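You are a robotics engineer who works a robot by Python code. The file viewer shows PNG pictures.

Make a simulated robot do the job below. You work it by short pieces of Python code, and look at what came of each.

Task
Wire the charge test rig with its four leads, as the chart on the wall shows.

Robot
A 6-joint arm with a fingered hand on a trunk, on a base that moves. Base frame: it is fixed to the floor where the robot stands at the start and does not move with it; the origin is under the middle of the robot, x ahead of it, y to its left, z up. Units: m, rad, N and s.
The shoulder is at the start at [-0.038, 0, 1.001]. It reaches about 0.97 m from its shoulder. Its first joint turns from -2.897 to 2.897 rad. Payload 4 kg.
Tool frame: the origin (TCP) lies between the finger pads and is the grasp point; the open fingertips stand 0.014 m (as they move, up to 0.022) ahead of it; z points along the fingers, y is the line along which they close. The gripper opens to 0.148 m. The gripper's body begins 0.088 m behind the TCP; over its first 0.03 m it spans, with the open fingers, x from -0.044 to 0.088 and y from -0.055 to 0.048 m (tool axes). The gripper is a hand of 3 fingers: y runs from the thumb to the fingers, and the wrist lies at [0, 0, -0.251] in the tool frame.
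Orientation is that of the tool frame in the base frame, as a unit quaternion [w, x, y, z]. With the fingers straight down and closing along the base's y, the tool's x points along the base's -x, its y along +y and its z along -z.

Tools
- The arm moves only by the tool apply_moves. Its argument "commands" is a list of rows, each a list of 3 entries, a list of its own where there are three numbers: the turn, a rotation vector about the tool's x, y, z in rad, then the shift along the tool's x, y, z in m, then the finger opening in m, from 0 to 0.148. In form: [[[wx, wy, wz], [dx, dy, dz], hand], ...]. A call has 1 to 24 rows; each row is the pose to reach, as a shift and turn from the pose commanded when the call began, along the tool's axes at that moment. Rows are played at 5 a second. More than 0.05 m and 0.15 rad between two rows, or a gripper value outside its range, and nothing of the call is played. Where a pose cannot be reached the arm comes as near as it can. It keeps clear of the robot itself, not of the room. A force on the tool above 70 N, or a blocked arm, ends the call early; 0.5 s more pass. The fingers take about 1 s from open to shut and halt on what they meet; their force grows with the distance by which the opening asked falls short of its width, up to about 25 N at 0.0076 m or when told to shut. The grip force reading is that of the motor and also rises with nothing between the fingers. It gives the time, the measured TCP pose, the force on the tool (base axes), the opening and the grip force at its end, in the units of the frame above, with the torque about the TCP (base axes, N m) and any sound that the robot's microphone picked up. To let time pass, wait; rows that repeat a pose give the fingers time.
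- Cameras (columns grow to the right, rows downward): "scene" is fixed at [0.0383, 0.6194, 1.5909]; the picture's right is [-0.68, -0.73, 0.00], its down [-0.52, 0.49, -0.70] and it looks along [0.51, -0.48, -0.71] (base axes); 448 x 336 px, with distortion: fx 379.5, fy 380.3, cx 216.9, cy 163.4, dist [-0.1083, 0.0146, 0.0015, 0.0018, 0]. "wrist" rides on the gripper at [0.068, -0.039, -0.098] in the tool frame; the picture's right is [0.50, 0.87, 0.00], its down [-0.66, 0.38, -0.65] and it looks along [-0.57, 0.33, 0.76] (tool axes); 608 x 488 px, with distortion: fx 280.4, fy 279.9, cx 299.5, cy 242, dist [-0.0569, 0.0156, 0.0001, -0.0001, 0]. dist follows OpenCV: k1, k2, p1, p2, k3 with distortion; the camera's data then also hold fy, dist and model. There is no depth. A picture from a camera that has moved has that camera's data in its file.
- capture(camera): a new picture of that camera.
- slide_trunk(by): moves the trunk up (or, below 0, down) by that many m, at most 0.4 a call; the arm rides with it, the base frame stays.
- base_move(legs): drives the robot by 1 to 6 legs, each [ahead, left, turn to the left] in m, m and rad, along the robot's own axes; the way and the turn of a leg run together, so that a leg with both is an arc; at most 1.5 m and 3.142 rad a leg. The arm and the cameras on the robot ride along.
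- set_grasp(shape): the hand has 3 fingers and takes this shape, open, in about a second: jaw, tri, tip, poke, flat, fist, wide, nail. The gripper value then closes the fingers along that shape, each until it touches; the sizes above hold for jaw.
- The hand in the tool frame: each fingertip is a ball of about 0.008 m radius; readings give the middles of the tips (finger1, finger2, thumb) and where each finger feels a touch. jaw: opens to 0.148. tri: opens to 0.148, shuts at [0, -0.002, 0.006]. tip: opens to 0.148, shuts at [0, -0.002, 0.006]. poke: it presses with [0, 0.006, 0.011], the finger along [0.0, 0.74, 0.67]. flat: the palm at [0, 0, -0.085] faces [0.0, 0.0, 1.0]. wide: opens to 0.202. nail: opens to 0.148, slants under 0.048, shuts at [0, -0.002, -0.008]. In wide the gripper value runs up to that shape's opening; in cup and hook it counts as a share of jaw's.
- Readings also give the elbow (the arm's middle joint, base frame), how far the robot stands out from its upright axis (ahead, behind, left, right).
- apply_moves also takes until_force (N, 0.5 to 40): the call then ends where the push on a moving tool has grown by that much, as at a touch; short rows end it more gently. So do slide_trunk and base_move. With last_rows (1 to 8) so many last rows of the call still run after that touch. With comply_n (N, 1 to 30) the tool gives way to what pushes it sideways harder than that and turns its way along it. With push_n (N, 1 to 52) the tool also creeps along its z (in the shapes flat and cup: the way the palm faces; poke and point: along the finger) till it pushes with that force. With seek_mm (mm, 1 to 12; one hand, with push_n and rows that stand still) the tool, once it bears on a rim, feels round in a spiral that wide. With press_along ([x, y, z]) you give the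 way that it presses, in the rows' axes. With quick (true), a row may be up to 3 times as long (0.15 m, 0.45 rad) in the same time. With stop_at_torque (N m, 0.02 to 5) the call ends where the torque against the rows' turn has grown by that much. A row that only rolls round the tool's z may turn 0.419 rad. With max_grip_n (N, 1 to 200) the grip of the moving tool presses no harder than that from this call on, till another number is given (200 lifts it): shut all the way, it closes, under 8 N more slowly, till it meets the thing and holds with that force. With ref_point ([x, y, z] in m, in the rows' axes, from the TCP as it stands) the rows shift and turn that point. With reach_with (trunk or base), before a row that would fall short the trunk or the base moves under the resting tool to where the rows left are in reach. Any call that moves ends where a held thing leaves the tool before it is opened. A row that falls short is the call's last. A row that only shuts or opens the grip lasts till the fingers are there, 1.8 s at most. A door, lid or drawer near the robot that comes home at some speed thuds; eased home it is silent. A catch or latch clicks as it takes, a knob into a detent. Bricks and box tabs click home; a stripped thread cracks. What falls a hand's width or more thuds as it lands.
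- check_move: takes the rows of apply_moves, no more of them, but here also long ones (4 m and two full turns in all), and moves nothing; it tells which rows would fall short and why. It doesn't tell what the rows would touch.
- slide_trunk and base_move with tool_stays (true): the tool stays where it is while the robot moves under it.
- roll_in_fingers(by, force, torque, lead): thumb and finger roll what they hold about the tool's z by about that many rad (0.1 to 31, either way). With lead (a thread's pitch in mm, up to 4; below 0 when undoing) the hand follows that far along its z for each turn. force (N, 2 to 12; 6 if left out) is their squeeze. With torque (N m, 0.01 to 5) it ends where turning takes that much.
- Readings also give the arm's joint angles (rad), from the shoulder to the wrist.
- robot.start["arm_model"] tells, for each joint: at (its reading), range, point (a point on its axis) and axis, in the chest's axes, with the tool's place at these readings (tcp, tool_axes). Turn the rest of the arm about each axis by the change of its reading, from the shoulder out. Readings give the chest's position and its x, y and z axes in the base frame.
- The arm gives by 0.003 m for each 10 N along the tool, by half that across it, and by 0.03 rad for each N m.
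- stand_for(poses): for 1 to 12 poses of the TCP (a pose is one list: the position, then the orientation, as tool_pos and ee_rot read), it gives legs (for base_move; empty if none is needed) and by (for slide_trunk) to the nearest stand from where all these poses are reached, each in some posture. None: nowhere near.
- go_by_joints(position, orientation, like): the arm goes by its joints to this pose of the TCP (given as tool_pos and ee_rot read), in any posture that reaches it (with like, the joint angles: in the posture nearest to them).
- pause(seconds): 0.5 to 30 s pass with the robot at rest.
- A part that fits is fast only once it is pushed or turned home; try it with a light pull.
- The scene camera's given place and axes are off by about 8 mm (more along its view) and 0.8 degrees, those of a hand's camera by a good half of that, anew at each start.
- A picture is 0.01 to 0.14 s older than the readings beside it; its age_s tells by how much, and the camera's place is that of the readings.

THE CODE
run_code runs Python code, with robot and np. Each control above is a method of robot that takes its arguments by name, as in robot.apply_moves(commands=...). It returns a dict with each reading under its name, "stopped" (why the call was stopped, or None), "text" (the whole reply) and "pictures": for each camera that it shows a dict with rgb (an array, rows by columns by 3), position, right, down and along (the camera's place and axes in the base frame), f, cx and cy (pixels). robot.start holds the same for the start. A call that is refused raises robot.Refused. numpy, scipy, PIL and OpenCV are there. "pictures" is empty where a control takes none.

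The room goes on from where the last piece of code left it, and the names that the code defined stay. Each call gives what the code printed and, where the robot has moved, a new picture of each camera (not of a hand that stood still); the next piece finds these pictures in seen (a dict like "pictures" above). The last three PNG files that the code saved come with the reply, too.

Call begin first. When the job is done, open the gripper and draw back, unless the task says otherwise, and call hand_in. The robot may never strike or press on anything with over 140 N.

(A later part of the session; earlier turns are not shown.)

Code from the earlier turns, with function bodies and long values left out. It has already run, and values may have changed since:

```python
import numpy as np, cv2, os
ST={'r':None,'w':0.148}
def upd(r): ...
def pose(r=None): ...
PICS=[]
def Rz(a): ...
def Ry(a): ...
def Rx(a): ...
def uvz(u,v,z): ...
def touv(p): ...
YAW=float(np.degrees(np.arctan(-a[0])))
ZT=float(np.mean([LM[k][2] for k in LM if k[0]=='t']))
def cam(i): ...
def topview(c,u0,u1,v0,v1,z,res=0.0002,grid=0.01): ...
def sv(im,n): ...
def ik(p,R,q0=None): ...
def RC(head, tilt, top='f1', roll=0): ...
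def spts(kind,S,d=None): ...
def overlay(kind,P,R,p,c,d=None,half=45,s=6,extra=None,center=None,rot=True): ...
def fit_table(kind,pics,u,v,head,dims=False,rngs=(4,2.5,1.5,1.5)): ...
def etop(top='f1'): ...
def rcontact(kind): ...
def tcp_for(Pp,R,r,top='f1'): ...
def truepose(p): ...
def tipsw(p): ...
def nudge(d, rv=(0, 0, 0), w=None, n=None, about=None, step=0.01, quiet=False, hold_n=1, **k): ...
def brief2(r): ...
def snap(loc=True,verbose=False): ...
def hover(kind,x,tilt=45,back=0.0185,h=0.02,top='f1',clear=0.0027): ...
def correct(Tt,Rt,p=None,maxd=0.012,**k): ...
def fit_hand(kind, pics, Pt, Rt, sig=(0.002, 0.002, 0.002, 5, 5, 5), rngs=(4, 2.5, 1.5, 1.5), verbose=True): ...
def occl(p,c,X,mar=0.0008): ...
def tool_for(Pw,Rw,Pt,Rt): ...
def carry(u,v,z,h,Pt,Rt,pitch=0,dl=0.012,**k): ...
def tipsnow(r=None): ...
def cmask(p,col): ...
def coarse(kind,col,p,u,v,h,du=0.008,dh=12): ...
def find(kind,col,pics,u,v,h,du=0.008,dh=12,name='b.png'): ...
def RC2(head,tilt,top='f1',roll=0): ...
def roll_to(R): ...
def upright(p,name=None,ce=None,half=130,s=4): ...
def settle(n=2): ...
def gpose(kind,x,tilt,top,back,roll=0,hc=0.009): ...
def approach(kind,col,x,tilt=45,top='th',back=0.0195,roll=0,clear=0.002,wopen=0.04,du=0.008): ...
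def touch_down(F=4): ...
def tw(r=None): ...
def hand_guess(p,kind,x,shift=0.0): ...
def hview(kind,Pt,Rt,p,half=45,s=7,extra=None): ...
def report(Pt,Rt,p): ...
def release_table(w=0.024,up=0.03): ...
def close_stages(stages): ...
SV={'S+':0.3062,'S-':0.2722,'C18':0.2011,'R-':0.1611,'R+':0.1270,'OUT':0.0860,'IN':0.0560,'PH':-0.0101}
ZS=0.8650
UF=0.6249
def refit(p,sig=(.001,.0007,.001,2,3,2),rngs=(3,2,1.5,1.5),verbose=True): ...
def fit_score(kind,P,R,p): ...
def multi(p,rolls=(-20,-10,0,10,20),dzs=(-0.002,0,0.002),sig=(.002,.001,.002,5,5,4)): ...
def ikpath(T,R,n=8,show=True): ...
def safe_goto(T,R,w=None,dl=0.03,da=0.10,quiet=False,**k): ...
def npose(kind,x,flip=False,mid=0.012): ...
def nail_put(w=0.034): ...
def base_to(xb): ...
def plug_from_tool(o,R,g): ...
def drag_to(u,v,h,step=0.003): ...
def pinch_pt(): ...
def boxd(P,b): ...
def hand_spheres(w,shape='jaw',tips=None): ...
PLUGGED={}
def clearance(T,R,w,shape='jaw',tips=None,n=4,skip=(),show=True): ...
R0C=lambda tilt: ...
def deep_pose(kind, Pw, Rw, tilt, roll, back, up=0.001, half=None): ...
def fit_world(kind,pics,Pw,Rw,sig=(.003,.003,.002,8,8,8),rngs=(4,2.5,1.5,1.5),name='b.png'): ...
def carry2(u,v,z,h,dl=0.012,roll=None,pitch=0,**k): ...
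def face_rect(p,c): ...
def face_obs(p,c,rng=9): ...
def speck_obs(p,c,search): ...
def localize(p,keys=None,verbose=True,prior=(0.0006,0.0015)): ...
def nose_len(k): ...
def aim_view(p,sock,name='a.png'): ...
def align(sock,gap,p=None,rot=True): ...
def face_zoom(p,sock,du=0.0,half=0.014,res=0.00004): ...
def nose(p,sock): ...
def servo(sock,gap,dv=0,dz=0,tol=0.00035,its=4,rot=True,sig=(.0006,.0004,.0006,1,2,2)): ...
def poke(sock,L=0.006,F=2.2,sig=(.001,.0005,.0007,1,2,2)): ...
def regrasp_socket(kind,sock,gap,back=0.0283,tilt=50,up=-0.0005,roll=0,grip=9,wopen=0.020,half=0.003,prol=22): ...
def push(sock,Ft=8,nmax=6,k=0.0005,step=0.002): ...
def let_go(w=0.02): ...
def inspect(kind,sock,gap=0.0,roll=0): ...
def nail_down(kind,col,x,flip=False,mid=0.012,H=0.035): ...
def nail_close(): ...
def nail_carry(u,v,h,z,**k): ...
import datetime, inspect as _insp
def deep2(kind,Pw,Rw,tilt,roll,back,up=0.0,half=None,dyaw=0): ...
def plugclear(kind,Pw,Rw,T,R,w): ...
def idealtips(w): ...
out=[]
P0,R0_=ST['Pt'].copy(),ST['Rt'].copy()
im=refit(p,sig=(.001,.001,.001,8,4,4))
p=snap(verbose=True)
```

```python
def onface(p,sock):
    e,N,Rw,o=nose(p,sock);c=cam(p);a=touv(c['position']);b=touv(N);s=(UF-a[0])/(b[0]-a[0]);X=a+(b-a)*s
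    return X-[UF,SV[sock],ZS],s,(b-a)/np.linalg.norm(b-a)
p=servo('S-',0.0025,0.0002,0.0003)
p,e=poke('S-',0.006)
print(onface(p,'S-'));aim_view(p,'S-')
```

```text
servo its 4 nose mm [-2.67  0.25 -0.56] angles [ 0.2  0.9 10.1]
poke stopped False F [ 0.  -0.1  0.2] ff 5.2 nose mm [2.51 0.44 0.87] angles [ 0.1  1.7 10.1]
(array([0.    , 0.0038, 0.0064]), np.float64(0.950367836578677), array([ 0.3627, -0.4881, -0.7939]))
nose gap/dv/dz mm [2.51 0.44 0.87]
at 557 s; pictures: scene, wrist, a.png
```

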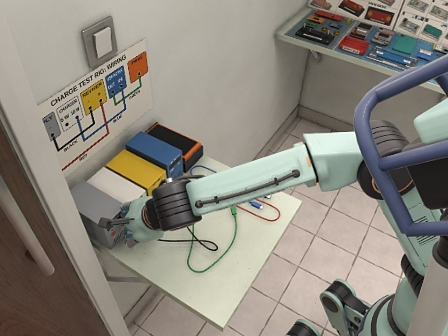

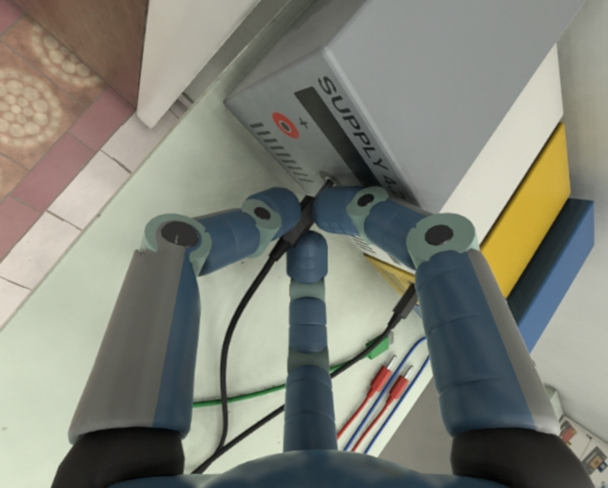

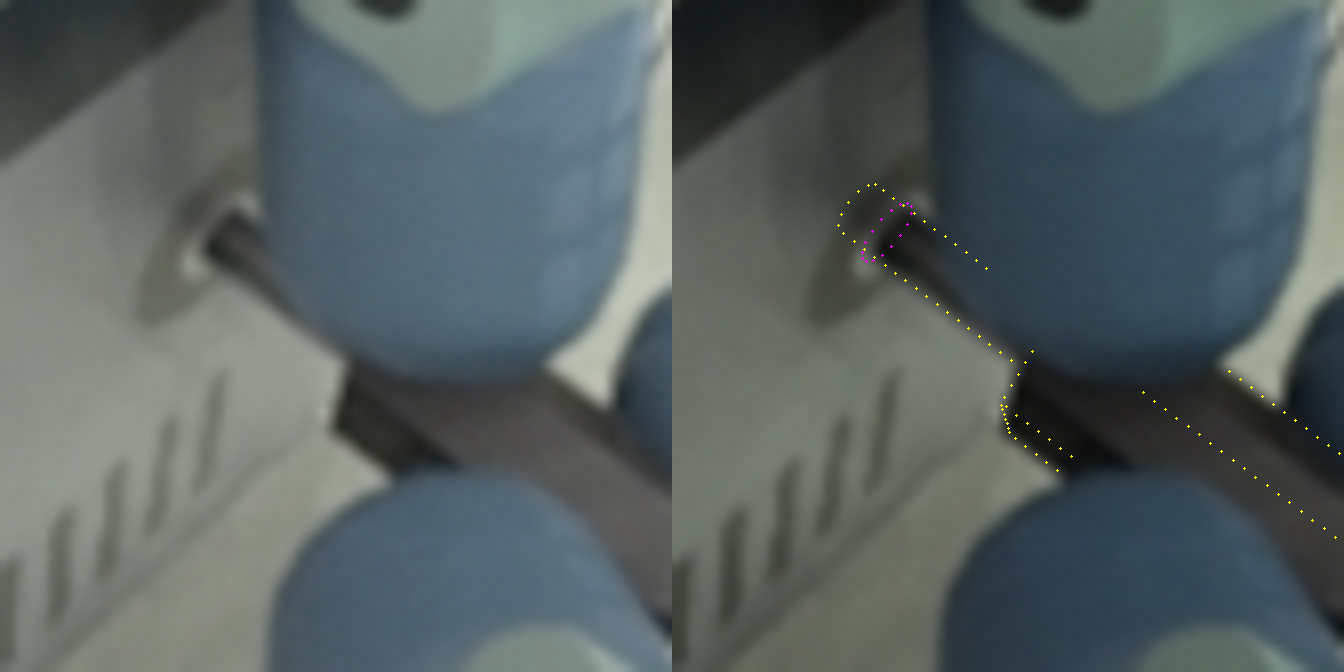

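```python
p=push('S-',6,4);refit(p);aim_view(p,'S-')
```

```text
d [ 2.  -0.1  0.1] F [-1.7  0.7  0.3] ff 5.1 w 0.0121 hand [0.5989 0.2708 0.8736] pinch from face mm 27.6 gap 22.4 []
d [2.  0.4 0.1] F [-5.1  0.7 -0.1] ff 5.5 w 0.0123 hand [0.6001 0.2716 0.8744] pinch from face mm 26.8 gap 22.7 []
d [ 0.4  0.3 -0. ] F [-7.   0.4  0.7] ff 5.0 w 0.0109 hand [0.6006 0.2717 0.8745] pinch from face mm 26.2 gap 22.9 []
d [-0.5  0.2  0.4] F [-4.6 -0.1 -0.5] ff 5.1 w 0.0108 hand [0.6005 0.2718 0.8754] pinch from face mm 26.3 gap 22.9 []
fit n 95 rms 0.17 x [-0.0006  0.0002 -0.0004 -0.0675 -0.0147  0.0169] sd [0.0001 0.0003 0.0004 1.5881 1.4588 1.2753]
plug front uvz [0.6136 0.2731 0.867 ] head/pitch(down+)/roll [ 0.1  1.6 10.1] 
 tips in plug frame mm [[-2.7, -1.5, 12.9], [-16.9, -12.3, 1.0], [-13.2, 10.0, -2.7]]
nose gap/dv/dz mm [4.72 0.96 1.58]
at 562 s; pictures: scene, wrist, a.png
```

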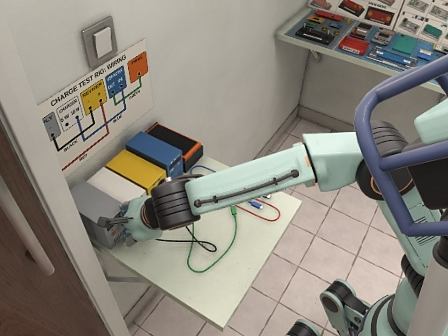

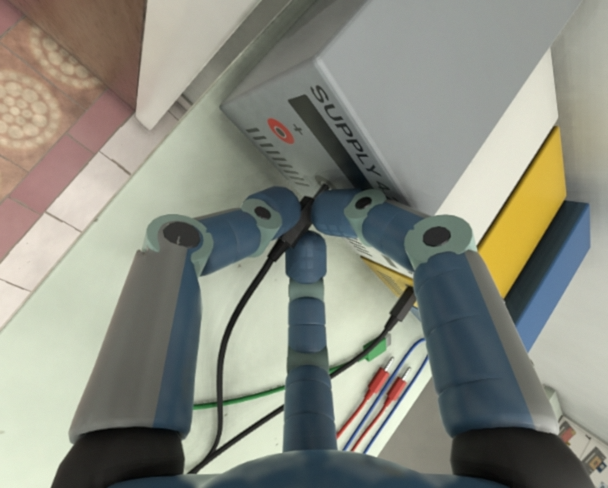

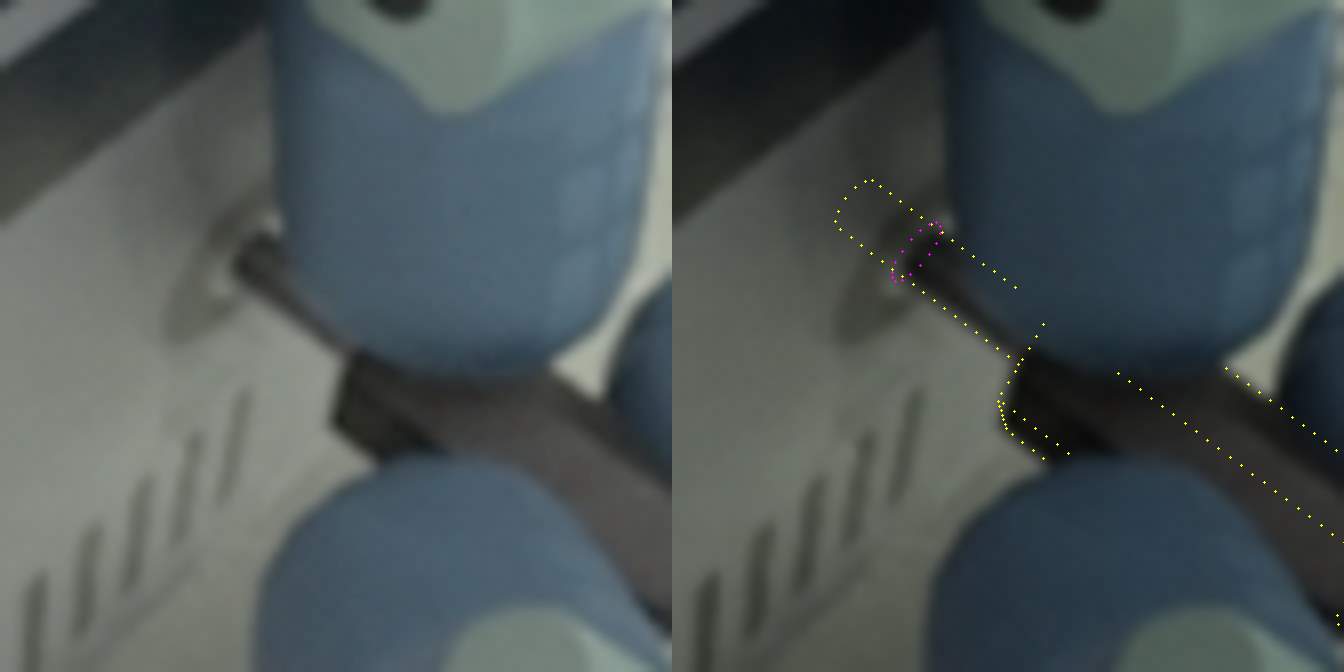

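```python
def pinchmid():
    o,R=pose();t=np.array(ST['r']['fingertips']);return o+R@(t[1]+t[2])/2
r=nudge((-0.0008,0,0),(0,-12,0),about=pinchmid(),n=6,hold_n=3);tw()
p=push('S-',5,3)
o,Rr=truepose(p);t=tipsw(p);gap=UF-(t[1,0]+t[2,0])/2-0.0152
ST['Pt'],ST['Rt']=Rr.T@(uvz(UF-gap,SV['S-'],ZS)-o),Rr.T@Rz(YAW)@Rx(10)
refit(p,sig=(.002,.0005,.0005,3,3,3));aim_view(p,'S-')
```

```text
t 563.9 uvz [0.5977 0.2712 0.8753] F [-1.9  0.1 -0.5] w 0.0112 ff 5.4 {'touch': [None, [-0.0088, 0.0015, 0.0052], [-0.002, -0.0073, 0.0058]]} 
   tips z-ZT [59.1 46.5 47.3] f1-f2 gap 17.7 tool [[6.6, 3.9, 2.9], [-10.7, 6.5, 5.3], [-0.5, -12.7, 5.3]]
d [ 1.5  0.  -0.2] F [-3.1  0.4 -0.6] ff 5.2 w 0.0112 hand [0.6008 0.2717 0.8748] pinch from face mm 24.2 gap 21.7 []
d [ 1.   0.2 -0.3] F [-2.1  0.  -0. ] ff 5.1 w 0.0106 hand [0.6009 0.2724 0.874 ] pinch from face mm 23.6 gap 21.5 []
d [ 1.4  0.  -0. ] F [-2.7  0.2 -0.2] ff 4.5 w 0.0106 hand [0.6021 0.272  0.8744] pinch from face mm 22.4 gap 21.4 []
fit n 86 rms 0.17 x [-0.0008  0.0001  0.0002 -0.4346 -0.9198  1.5241] sd [0.0002 0.0003 0.0003 2.4898 1.5558 1.3406]
plug front uvz [0.6169 0.2726 0.8655] head/pitch(down+)/roll [ 1.3 -1.2  9.6] 
 tips in plug frame mm [[-7.4, 0.5, 13.1], [-16.2, -11.0, 1.3], [-12.6, 10.1, 0.0]]
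nose gap/dv/dz mm [7.94 0.82 0.84]
at 568 s; pictures: scene, wrist, a.png
```

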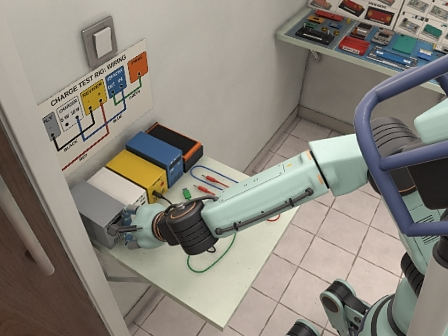

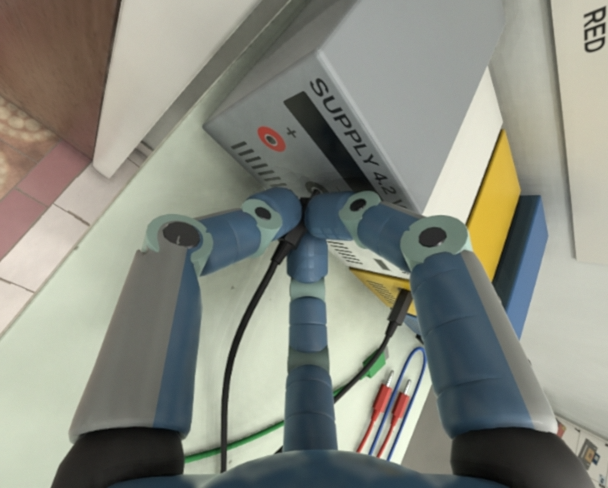

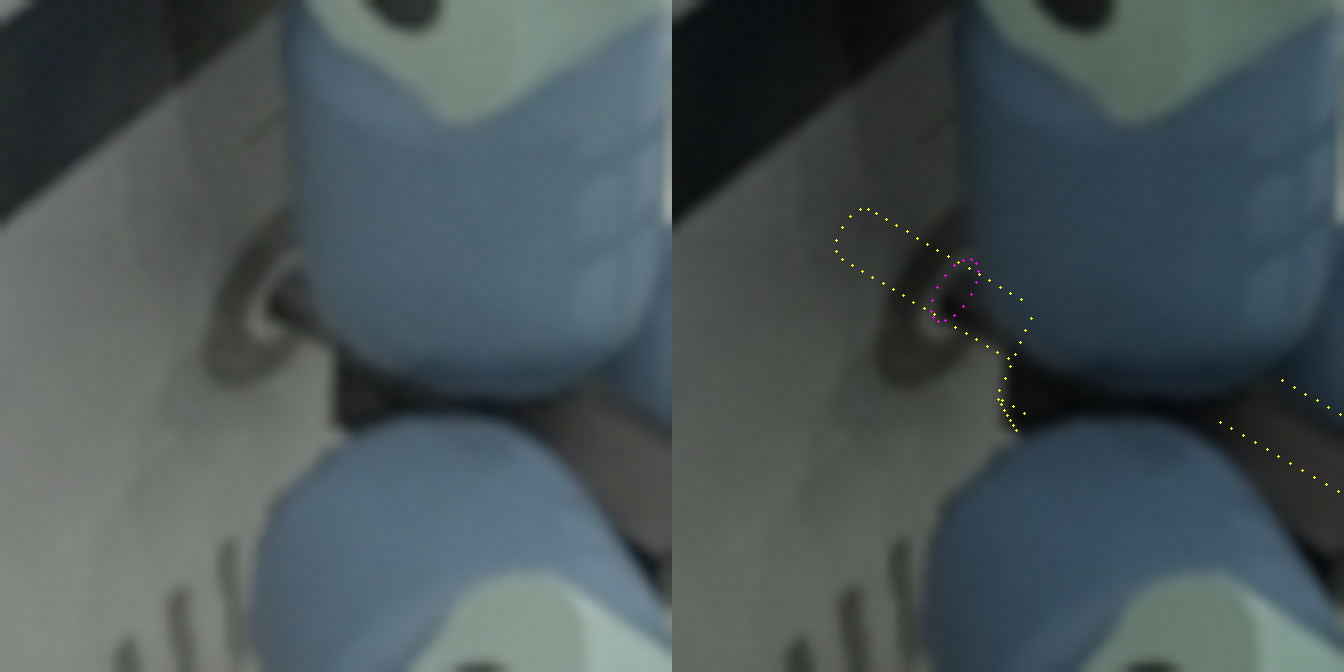

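```python
p=push('S-',6,2)
def let_go2(w=0.022,up=(-0.012,0,0.032)):
    F=touv(ST['r'].get('mean force',ST['r']['wrist_force']))
    r=nudge((min(0,F[0]*0.00035),0,0),n=2,hold_n=1,quiet=True);r=nudge((-0.001,0,0),w=w,n=1,hold_n=4,max_grip_n=200,quiet=True);brief2(r)
    r=nudge(up,hold_n=1,quiet=True)
let_go2()
Pw,Rw=inspect('B','S-',gap=0.006,roll=10)
```

```text
d [ 1.6  0.1 -0.1] F [-4.5  0.5 -0.2] ff 4.6 w 0.0104 hand [0.6041 0.2716 0.8742] pinch from face mm 20.7 gap 20.8 []
d [ 0.7  0.3 -0.1] F [-5.5  0.1 -0.2] ff 5.3 w 0.0113 hand [0.6046 0.2721 0.8745] pinch from face mm 20.1 gap 20.8 []
t 572.6 uvz [0.601  0.273  0.8741] F [0.1 0.1 0.1] w 0.0214 ff 0.0 {} 
fit n 269 rms 0.21 x [-0.0003  0.0003 -0.0001 12.2021 -0.2435 -0.3749] sd [0.0001 0.0002 0.0002 1.1378 0.837  0.6915]
front [0.6186 0.2724 0.865 ] head/pitch/roll [-0.4 -0.1 22.2]
body gap mm 6.32
at 578 s; pictures: scene, wrist, b.png, a.png
```

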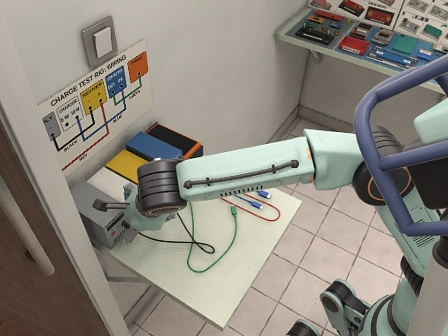

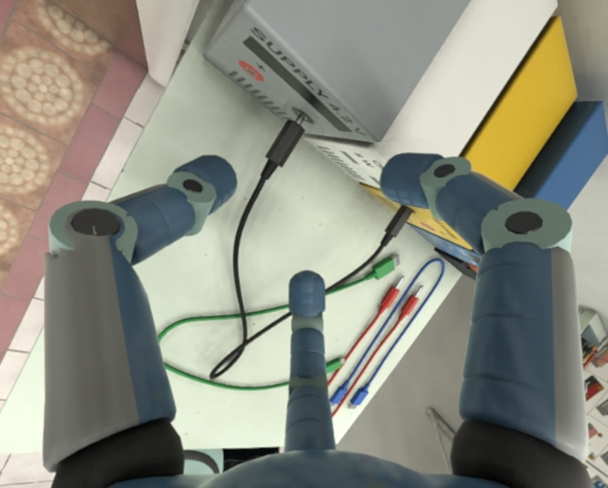

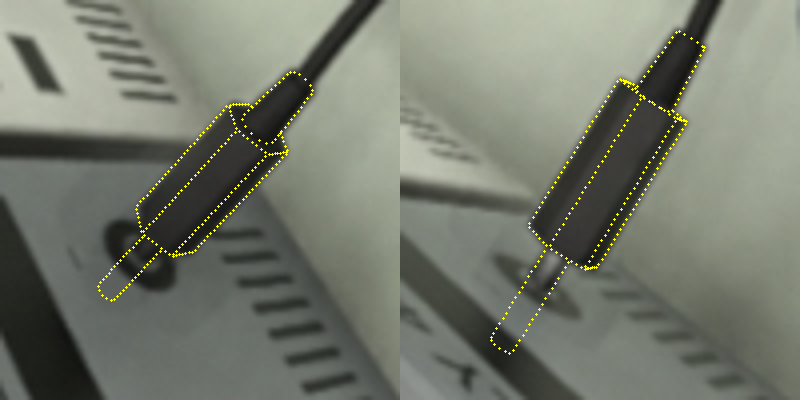

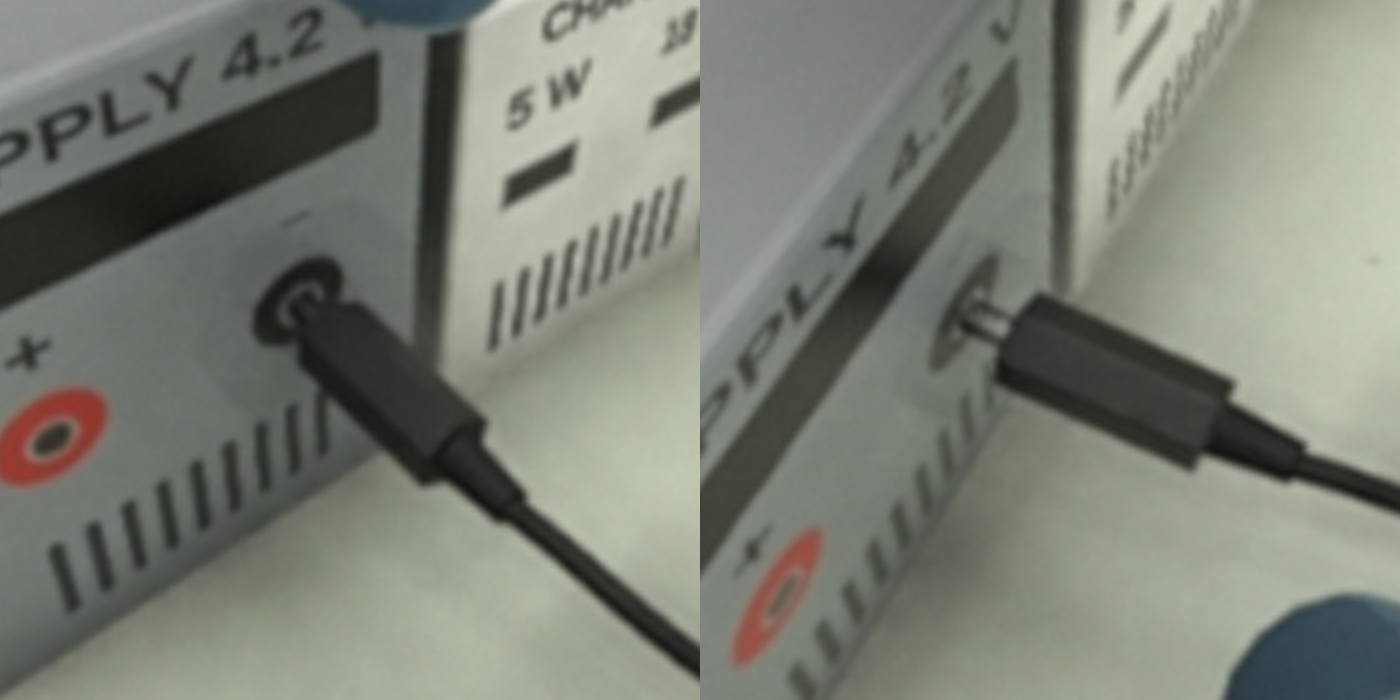

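```python
p=regrasp_socket('B','S-',0.0063)
p=push('S-',14,7)
sv(upright(p,half=90,s=4),'a.png')
```

```text
clear [('supply', 'f1dist', 11.3), ('supply', 'f1nail', 11.5), ('supply', 'f1mid', 19.0), ('charger', 'f1nail', 23.3)]
clear [('supply', 'f1dist', 9.5), ('supply', 'f1nail', 9.7), ('supply', 'f1mid', 17.2), ('supply', 'f2nail', 19.5)]
corr mm [ 2.4  0.5 -9.7] deg [ 0.1 -0.2 -0.3]
corr mm [  2.1  -0.5 -12.1] deg [-0.2  0.2  0.2]
corr mm [0.2 1.3 0.6] deg [ 0.1 -0.1  0.3]
t 584.4 uvz [0.5872 0.2722 0.8711] F [-0.2 -0.3 -0.3] w 0.0201 ff 0.0 {} 
t 586.4 uvz [0.5867 0.2718 0.871 ] F [-1.  -0.   1.4] w 0.0042 ff 5.1 {'touch': [[0.0096, 0.0062, 0.0131], [-0.003, 0.0046, 0.0101], [0.0025, -0.0045, 0.0092]]} 
   tips z-ZT [56.2 43.6 44. ] f1-f2 gap 18.5 tool [[10.2, 7.1, 6.5], [-7.7, 2.7, 5.0], [-0.2, -8.1, 5.7]]
plug front uvz [0.6186 0.2722 0.865 ] head/pitch(down+)/roll [-0.  0. 22.] 
 tips in plug frame mm [[-17.6, 3.3, 11.2], [-30.1, -6.3, 1.5], [-28.9, 6.0, -3.1]]
d [ 2.  -0.   0.7] F [-5.2 -0.2  1.6] ff 5.0 w 0.0041 hand [0.5889 0.273  0.8729] pinch from face mm 35.0 gap 13.2 []
d [ 2.  -0.1  0.8] F [-9.  -0.4  0.8] ff 4.6 w 0.0041 hand [0.5902 0.273  0.8738] pinch from face mm 33.5 gap 14.0 []
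d [ 2.  -0.2  0.4] F [-9.3 -0.7 -1.4] ff 4.8 w 0.0041 hand [0.5905 0.2731 0.8749] pinch from face mm 33.5 gap 12.8 []
d [ 2.  -0.3 -0.7] F [-8.8  0.7  0.8] ff 4.9 w 0.0041 hand [0.5934 0.2721 0.8744] pinch from face mm 30.6 gap 12.8 []
d [2.  0.4 0.4] F [-11.7  -0.6   0. ] ff 5.7 w 0.0041 hand [0.5951 0.2729 0.875 ] pinch from face mm 28.8 gap 12.8 ['heard: snap']
d [ 1.2 -0.3  0. ] F [-13.5  -0.8   0.1] ff 4.9 w 0.0042 hand [0.5953 0.273  0.8749] pinch from face mm 28.7 gap 12.8 []
d [ 0.3 -0.4  0.1] F [-11.8   0.7   0.6] ff 4.8 w 0.0042 hand [0.5953 0.2724 0.8744] pinch from face mm 28.7 gap 12.8 []
at 596 s; pictures: scene, wrist, a.png
```

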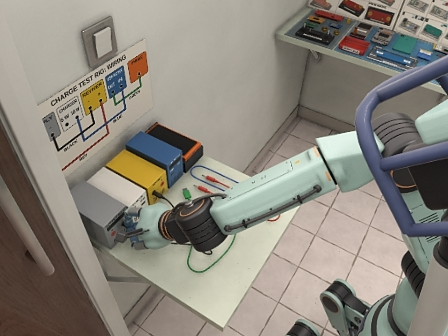

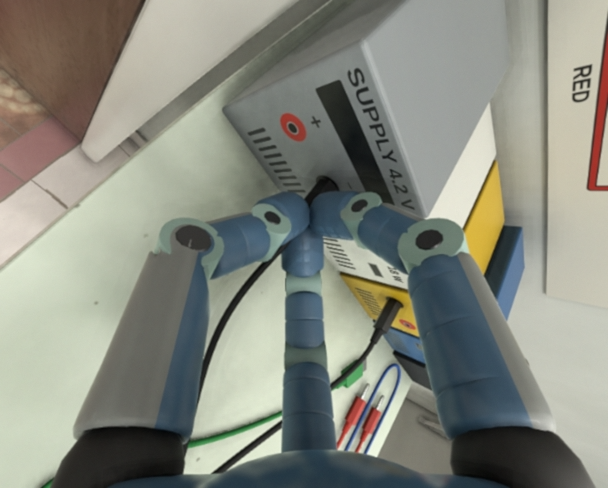

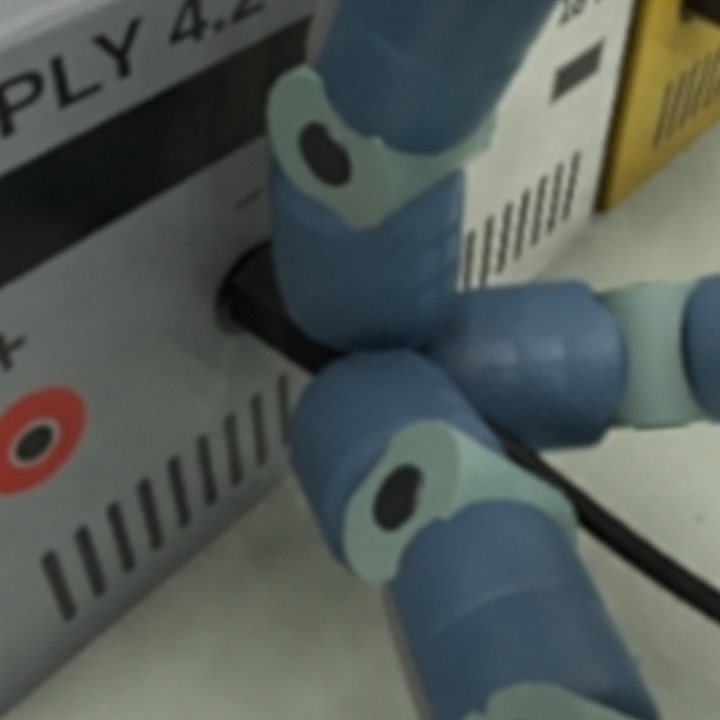

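```python
let_go()
Pw,Rw=inspect('B','S-',gap=0.0,roll=22);PLUGGED['S-']='B'
safe_goto(uvz(0.47,0.14,1.0),RC(-10,15,'f1'),0.148,dl=0.03);settle(4);pa=snap(verbose=True)
sv(topview(cam(pa),0.28,0.66,-0.08,0.36,ZT+0.002,res=0.0005),'c.png')
```

```text
t 597.6 uvz [0.5923 0.2721 0.8743] F [0.2 0.  0.1] w 0.0207 ff 0.1 {} 
fit n 269 rms 0.29 x [-0.0009  0.0018  0.0018 -1.3805 -3.9699  4.1666] sd [0.0001 0.0002 0.0002 1.0658 0.514  0.5465]
front [0.624  0.2737 0.8684] head/pitch/roll [ 2.4 -5.2 20.5]
body gap mm 0.91
t 604.8 uvz [0.4683 0.14   1.0019] F [-0.2  0.4 -0.7] w 0.1477 ff 0.1 {} 
loc face 17 specks 5 median px 0.1 dx [-0.   0.4 -0.   0.   0.6 -0.6]
at 606 s; pictures: scene, wrist, b.png, a.png, c.png
```

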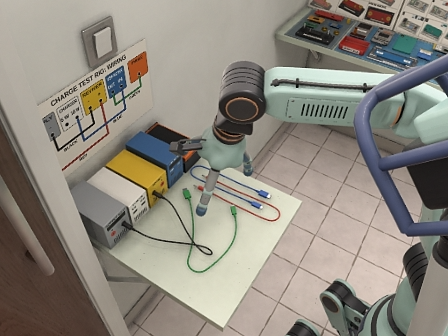

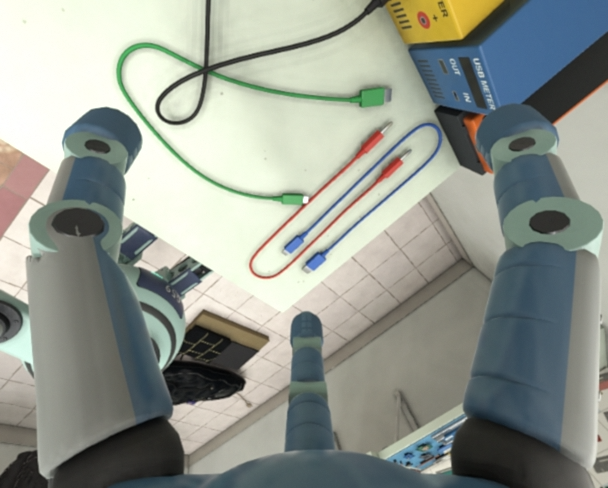

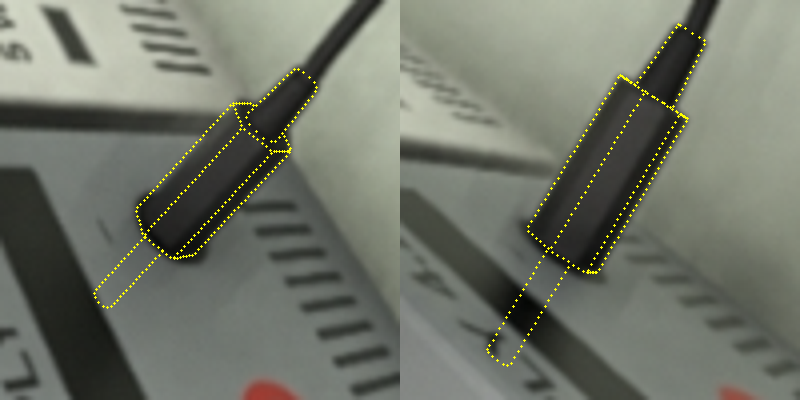

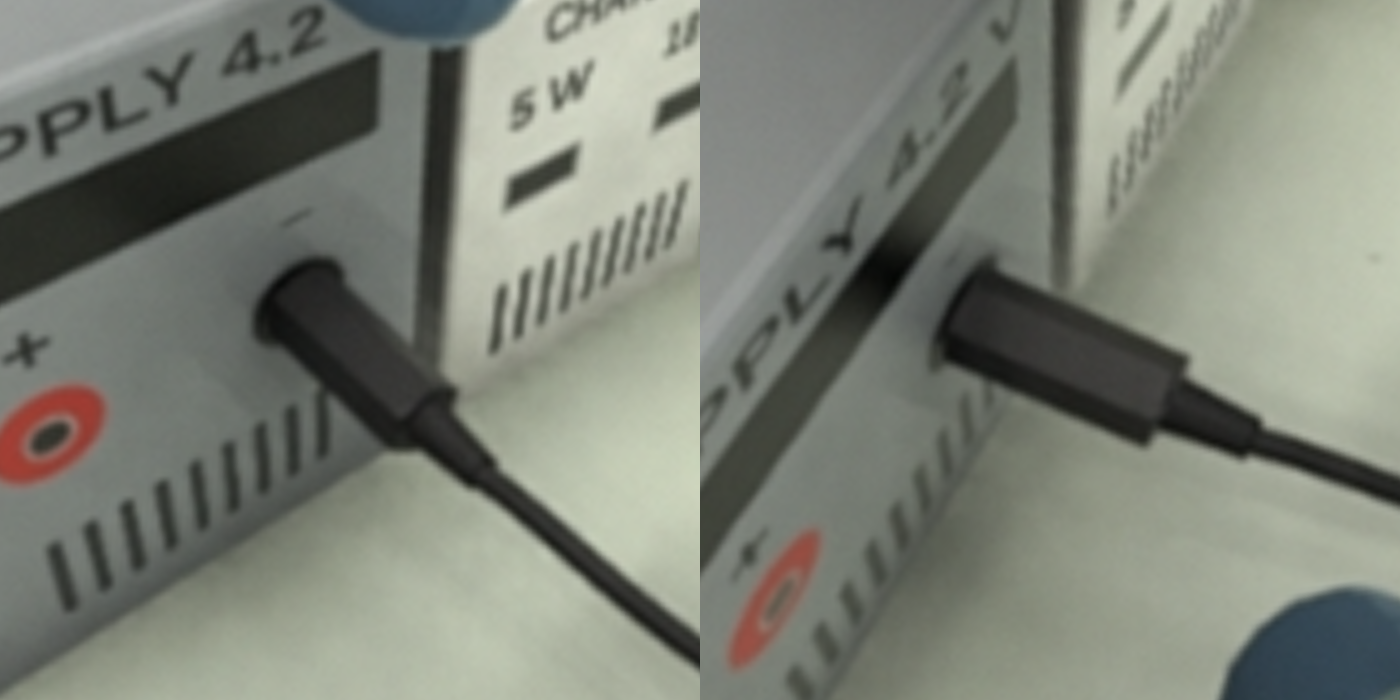

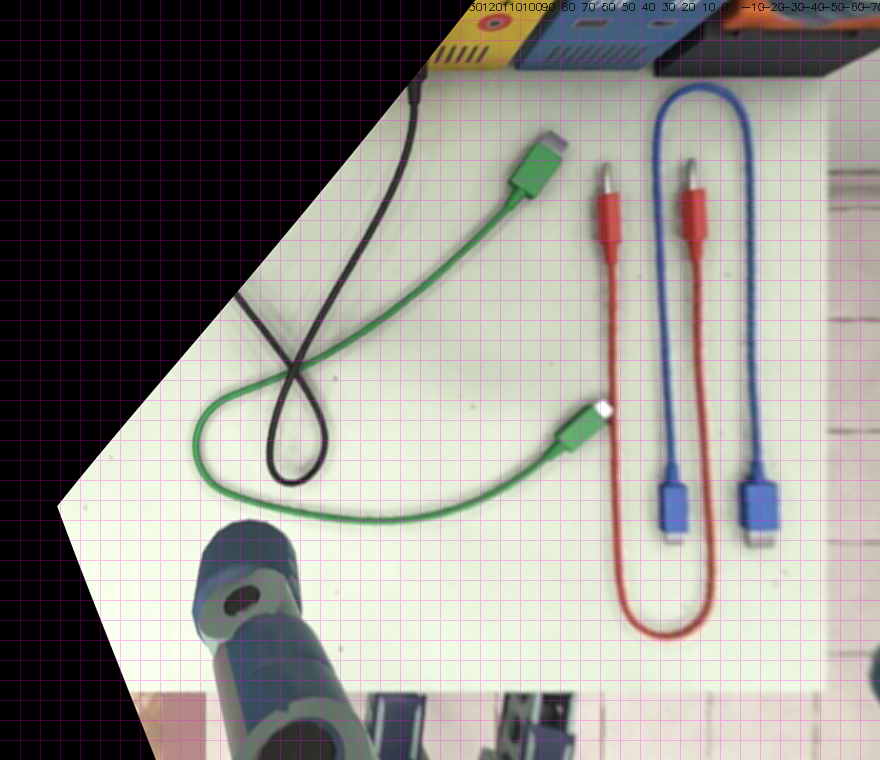

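```python
def gapfit(kind,sock,pics,gap=0.0,roll=0,name='b.png'):
    Pw,Rw=fit_world(kind,pics,uvz(UF-gap,SV[sock],ZS),Rz(YAW)@Rx(roll),sig=(.003,.0001,.0001,15 if kind=='B' else 1,.2,.2),name=name);g=(UF-touv(Pw)[0]);print('gap mm',round(g*1000,2));return g
gapfit('B','S-',PICS[-3:-1],0,22,None)
r=upd(robot.set_grasp(shape='nail'));ST['w']=0.148
r=nudge((0,0,0),w=0.04,n=1,hold_n=4,max_grip_n=200,quiet=True)
T,R,w=npose('B',(0.564,0.016,3),False);print(w);clearance(T,R,w,'nail',skip=('table',))
T2,R2,w=npose('B',(0.564,0.016,3),True);clearance(T2,R2,w,'nail',skip=('table',))
ikpath(T2+[0,0,0.1],R2,3)
print(robot.start['arm_model'])
```

```text
fit n 268 rms 0.3 x [-0.0004  0.      0.0001  0.3862  0.0658  0.1211] sd [0.0001 0.0001 0.0001 1.2022 0.1653 0.169 ]
front [0.6245 0.2723 0.8651] head/pitch/roll [ 0.1  0.  22.4]
gap mm 0.41
0.030399999999999996
clear [('meter', 'f2prox', 9.1), ('meter', 'f2mid', 11.1), ('dock', 'f2prox', 15.2), ('dock', 'f2mid', 17.2)]
clear [('meter', 'cam', -6.2), ('dock', 'f1prox', 0.6), ('dock', 'f1mid', 2.6), ('phone', 'f1prox', 5.3)]
[-0.55  0.08  0.    1.34 -0.22  1.36  1.64] 0.0
[-0.41  0.19  0.    1.23 -0.14  1.42  1.59] 0.0
[-0.29  0.33  0.    1.06 -0.07  1.51  1.57] 0.0
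{'at': [-0.38153, -0.19618, 0.0, 1.74428, -0.074, 1.41058, -1.18403], 'range': [[-2.86234, 2.86234], [-1.46608, 2.05949], [0.0, 0.0], [0.03491, 2.56563], [-2.86234, 2.86234], [-2.00713, 2.00713], [-3.00197, 3.00197]], 'point': [[0.03, 0.0, -0.1675], [0.03, 0.0, 0.0], [0.0097, -0.0082, 0.1102], [-0.0031, -0.0133, 0.3746], [0.0987, 0.0276, 0.4152], [0.3167, 0.115, 0.4205], [0.3304, 0.1151, 0.3519]], 'axis': [[0.0, 0.0, -1.0], [-0.3724, 0.9281, 0.0], [0.0, 0.0, 0.0], [-0.3724, 0.9281, 0.0], [0.9278, 0.3723, 0.0228], [-0.3698, 0.9262, -0.0739], [0.1961, 0.0, -0.9806]], 'slides': [False, False, False, False, False, False, False], 'tcp': [0.3659, 0.1151, 0.1747], 'tool_axes': [[-0.9806, 0.0001, -0.1961], [0.0, 1.0, 0.0001], [0.1961, 0.0, -0.9806]]}
at 610 s; pictures: scene, wrist
```

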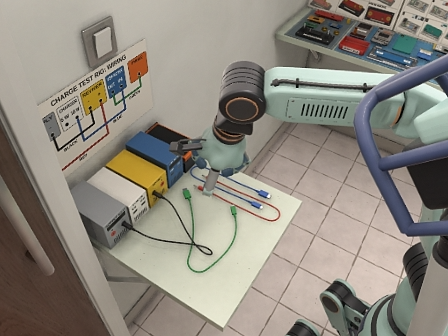

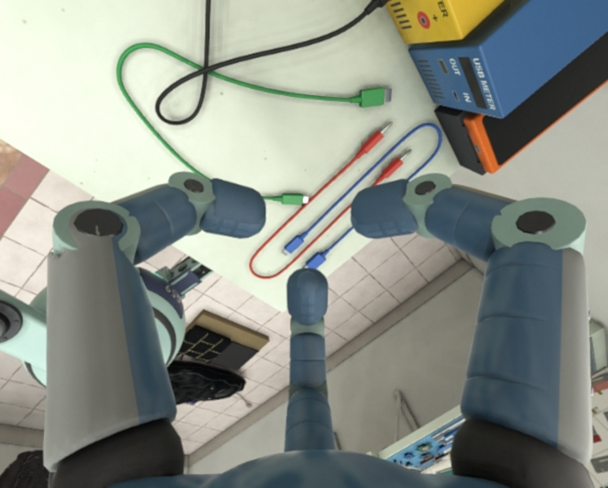

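```python
safe_goto(uvz(0.50,0.05,0.97),T2 is None or R2,0.04,quiet=True)
roll_to(R)
safe_goto(T+[0,0,0.07]+uvz(-0.01,0,0),R,0.04,quiet=True);settle(3);pb=snap(verbose=True)
safe_goto(T+[0,0,0.035],R,0.04,quiet=True);settle(3);p=snap(verbose=True)
x=find('B','r',[p,pb],0.564,0.016,2,du=0.004,dh=6)
print(x)
sv(topview(cam(pb),0.49,0.63,-0.07,0.11,ZT+0.002,res=0.0002),'c.png')
```

```text
t 614.6 uvz [0.503  0.0507 0.9677] F [-0.3  0.5  0. ] w 0.0394 ff 0.3 {} 
[-0.393, 0.19, 0.0, 1.159, -0.093, 1.567, -1.485]
loc face 52 specks 4 median px 0.17 dx [ 0.5 -0.2 -0.6 -0.8  1.2 -1.4]
loc face 36 specks 5 median px 0.18 dx [ 0.1 -0.2 -0.   0.4 -1.   0.4]
fit n 264 rms 0.2 x [0.5636 0.0157 2.7583] sd [0.0001 0.     0.1358]
[0.5636 0.0157 2.7583]
at 618 s; pictures: scene, wrist, b.png, c.png
```

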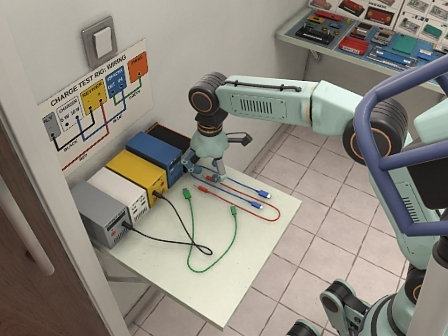

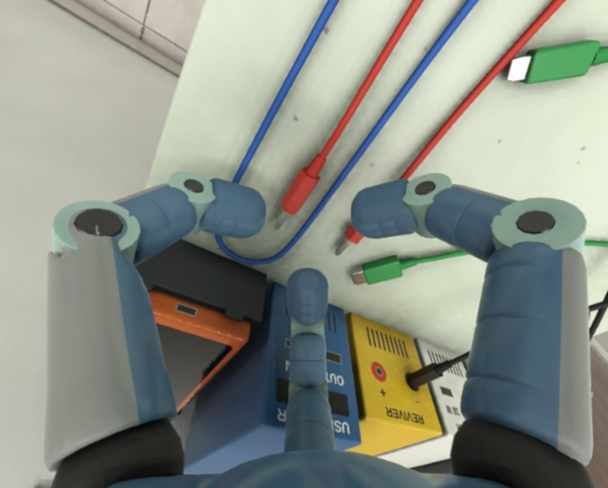

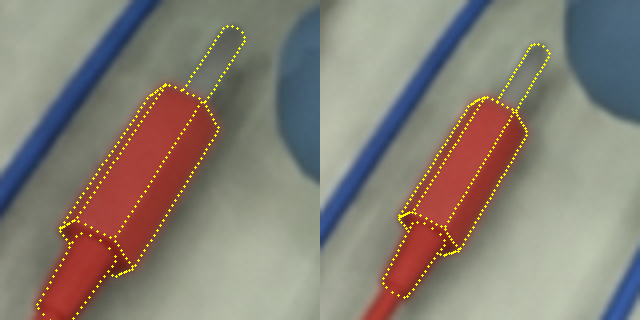

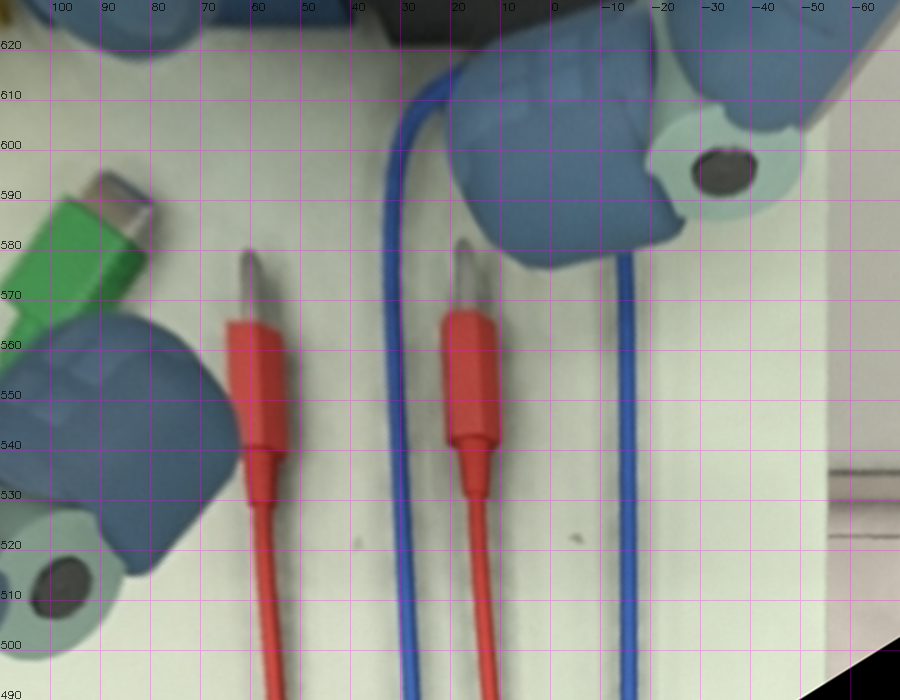

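```python
def nail_down2(kind,col,x,flip=False,mid=0.012,w=None,lat=0.0,p=None):
    T,R,w0=npose(kind,x,flip,mid);w=w or w0;T=T+Rz(YAW+x[2])[:,1]*lat
    ST['g']=dict(kind=kind,col=col,x=np.array(x[:3]),R=R,T=T,top='nail',w=w,flip=flip,mid=mid)
    correct(T+[0,0,0.024],R,p,maxd=0.04,w=w,quiet=True);settle(2)
    p=snap();correct(T+[0,0,0.020],R,p,quiet=True,maxd=0.02)
    r=nudge((0,0,-0.023),step=0.001,until_force=3,hold_n=0,quiet=True);r=settle();tw();p=snap()
    print('tcp true',np.round(touv(truepose(p)[0]-T)*1000,1));return p
p=nail_down2('B','r',x,False,0.012,0.025,-0.0058,p)
print(np.round(tipsw(p),4))
sv(upright(p,half=110,s=4),'a.png')
```

```text
corr mm [ -0.1  -5.8 -10.6] deg [ 0.  -0.1  0.1]
corr mm [ 0.5 -0.3 -3.8] deg [ 0.  -0.2  0.1]
t 625.4 uvz [0.5517 0.0136 0.8256] F [-0.  -0.1 -0.1] w 0.0249 ff 0.0 {'stopped in row 18': "the force on the tool changed by as much as was asked; the commanded pose now lies on the row's line, as far along as the tool got"} STOP:stopped in row 18: the force on the tool changed by as much as was asked; the commanded pose now lies on the row's line, as far along as the tool got
   tips z-ZT [12.7 13.1 13.3] f1-f2 gap 35.3 tool [[17.2, 9.6, -7.6], [-18.1, 10.6, -7.8], [-0.2, -20.9, -8.0]]
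tcp true [ 0.6 -1.2  4.9]
[[ 0.5347  0.0215  0.8325]
 [ 0.5699  0.024   0.8328]
 [ 0.5534 -0.0083  0.833 ]]
at 626 s; pictures: scene, wrist, a.png
```

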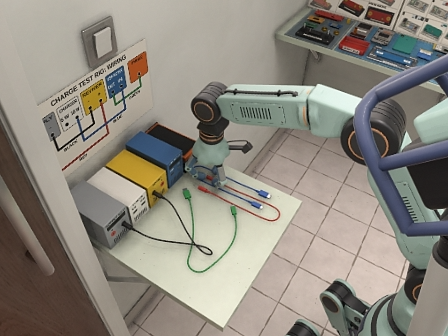

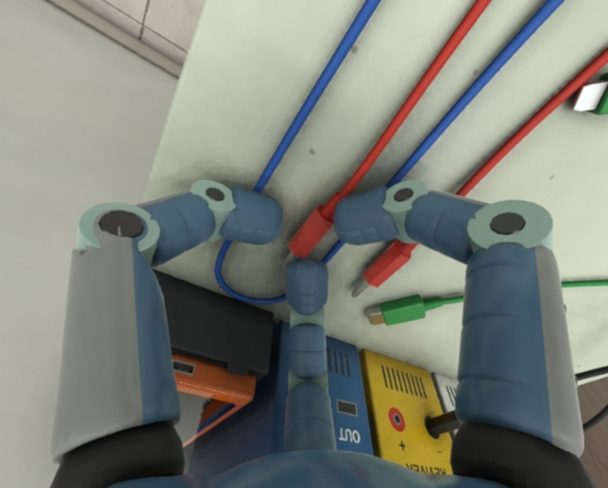

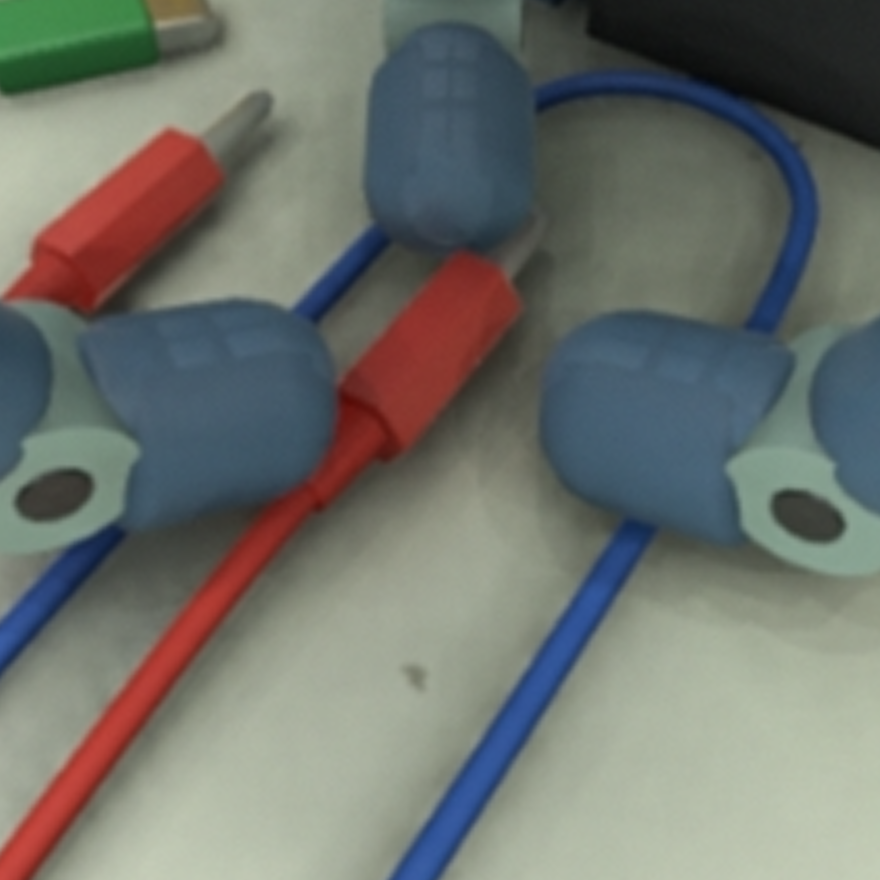

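```python
for i,q in enumerate(PICS):
    if q.get('tips') is not None and np.mean(np.array(q['tips'])[:,2])<-0.003 and q['tp'][2]<0.835:
        print(i,np.round(touv(q['tp']),4),np.round(np.array(q['tips'])*1000,1).tolist())
```

```text
82 [0.5251 0.2573 0.819 ] [[19.8, 10.8, -8.2], [-20.0, 10.8, -8.2], [-0.1, -22.6, -9.2]]
83 [0.5256 0.2577 0.8186] [[9.5, 7.1, -9.8], [-8.8, 7.0, -9.9], [0.2, -16.2, -9.1]]
84 [0.524  0.2584 0.8295] [[9.5, 7.1, -9.8], [-8.8, 7.0, -9.9], [-0.1, -15.5, -8.1]]
143 [0.5585 0.3178 0.8197] [[20.3, 12.6, -8.1], [-19.9, 11.5, -8.8], [0.0, -23.1, -8.5]]
144 [0.5579 0.3175 0.8195] [[11.1, 6.7, -9.2], [-12.4, 7.0, -9.3], [-0.4, -16.5, -8.4]]
145 [0.5584 0.3174 0.8287] [[9.8, 6.8, -9.1], [-9.8, 7.1, -9.7], [0.9, -14.4, -9.1]]
146 [0.529  0.343  0.8198] [[9.8, 6.8, -9.1], [-9.8, 7.1, -9.7], [0.9, -14.4, -9.1]]
191 [0.5517 0.0136 0.8253] [[17.2, 9.6, -7.6], [-18.1, 10.6, -7.8], [-0.2, -20.9, -8.0]]
at 626 s; pictures: none, as the robot has not moved
```

```python
r=nudge((0,0,0.003),hold_n=0,quiet=True)
r=nudge((0,0.0015,0),w=0.035,n=1,hold_n=3,quiet=True)
r=nudge((0,0,-0.009),step=0.001,until_force=2,hold_n=0,quiet=True);r=settle();tw();p=snap();print(np.round(tipsw(p),4))
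sv(upright(p,half=110,s=4),'a.png')
```

```text
t 630.0 uvz [0.5527 0.0157 0.8219] F [0.3 0.3 0.3] w 0.0352 ff 0.1 {'stopped in row 9': "the force on the tool changed by as much as was asked; the commanded pose now lies on the row's line, as far along as the tool got"} STOP:stopped in row 9: the force on the tool changed by as much as was asked; the commanded pose now lies on the row's line, as far along as the tool got
   tips z-ZT [10.  10.2 10.4] f1-f2 gap 43.4 tool [[21.7, 13.3, -8.1], [-21.7, 13.6, -8.1], [-0.2, -26.6, -8.3]]
[[ 0.5301  0.0263  0.8299]
 [ 0.5734  0.0286  0.8301]
 [ 0.5538 -0.0125  0.8302]]
at 631 s; pictures: scene, wrist, a.png
```

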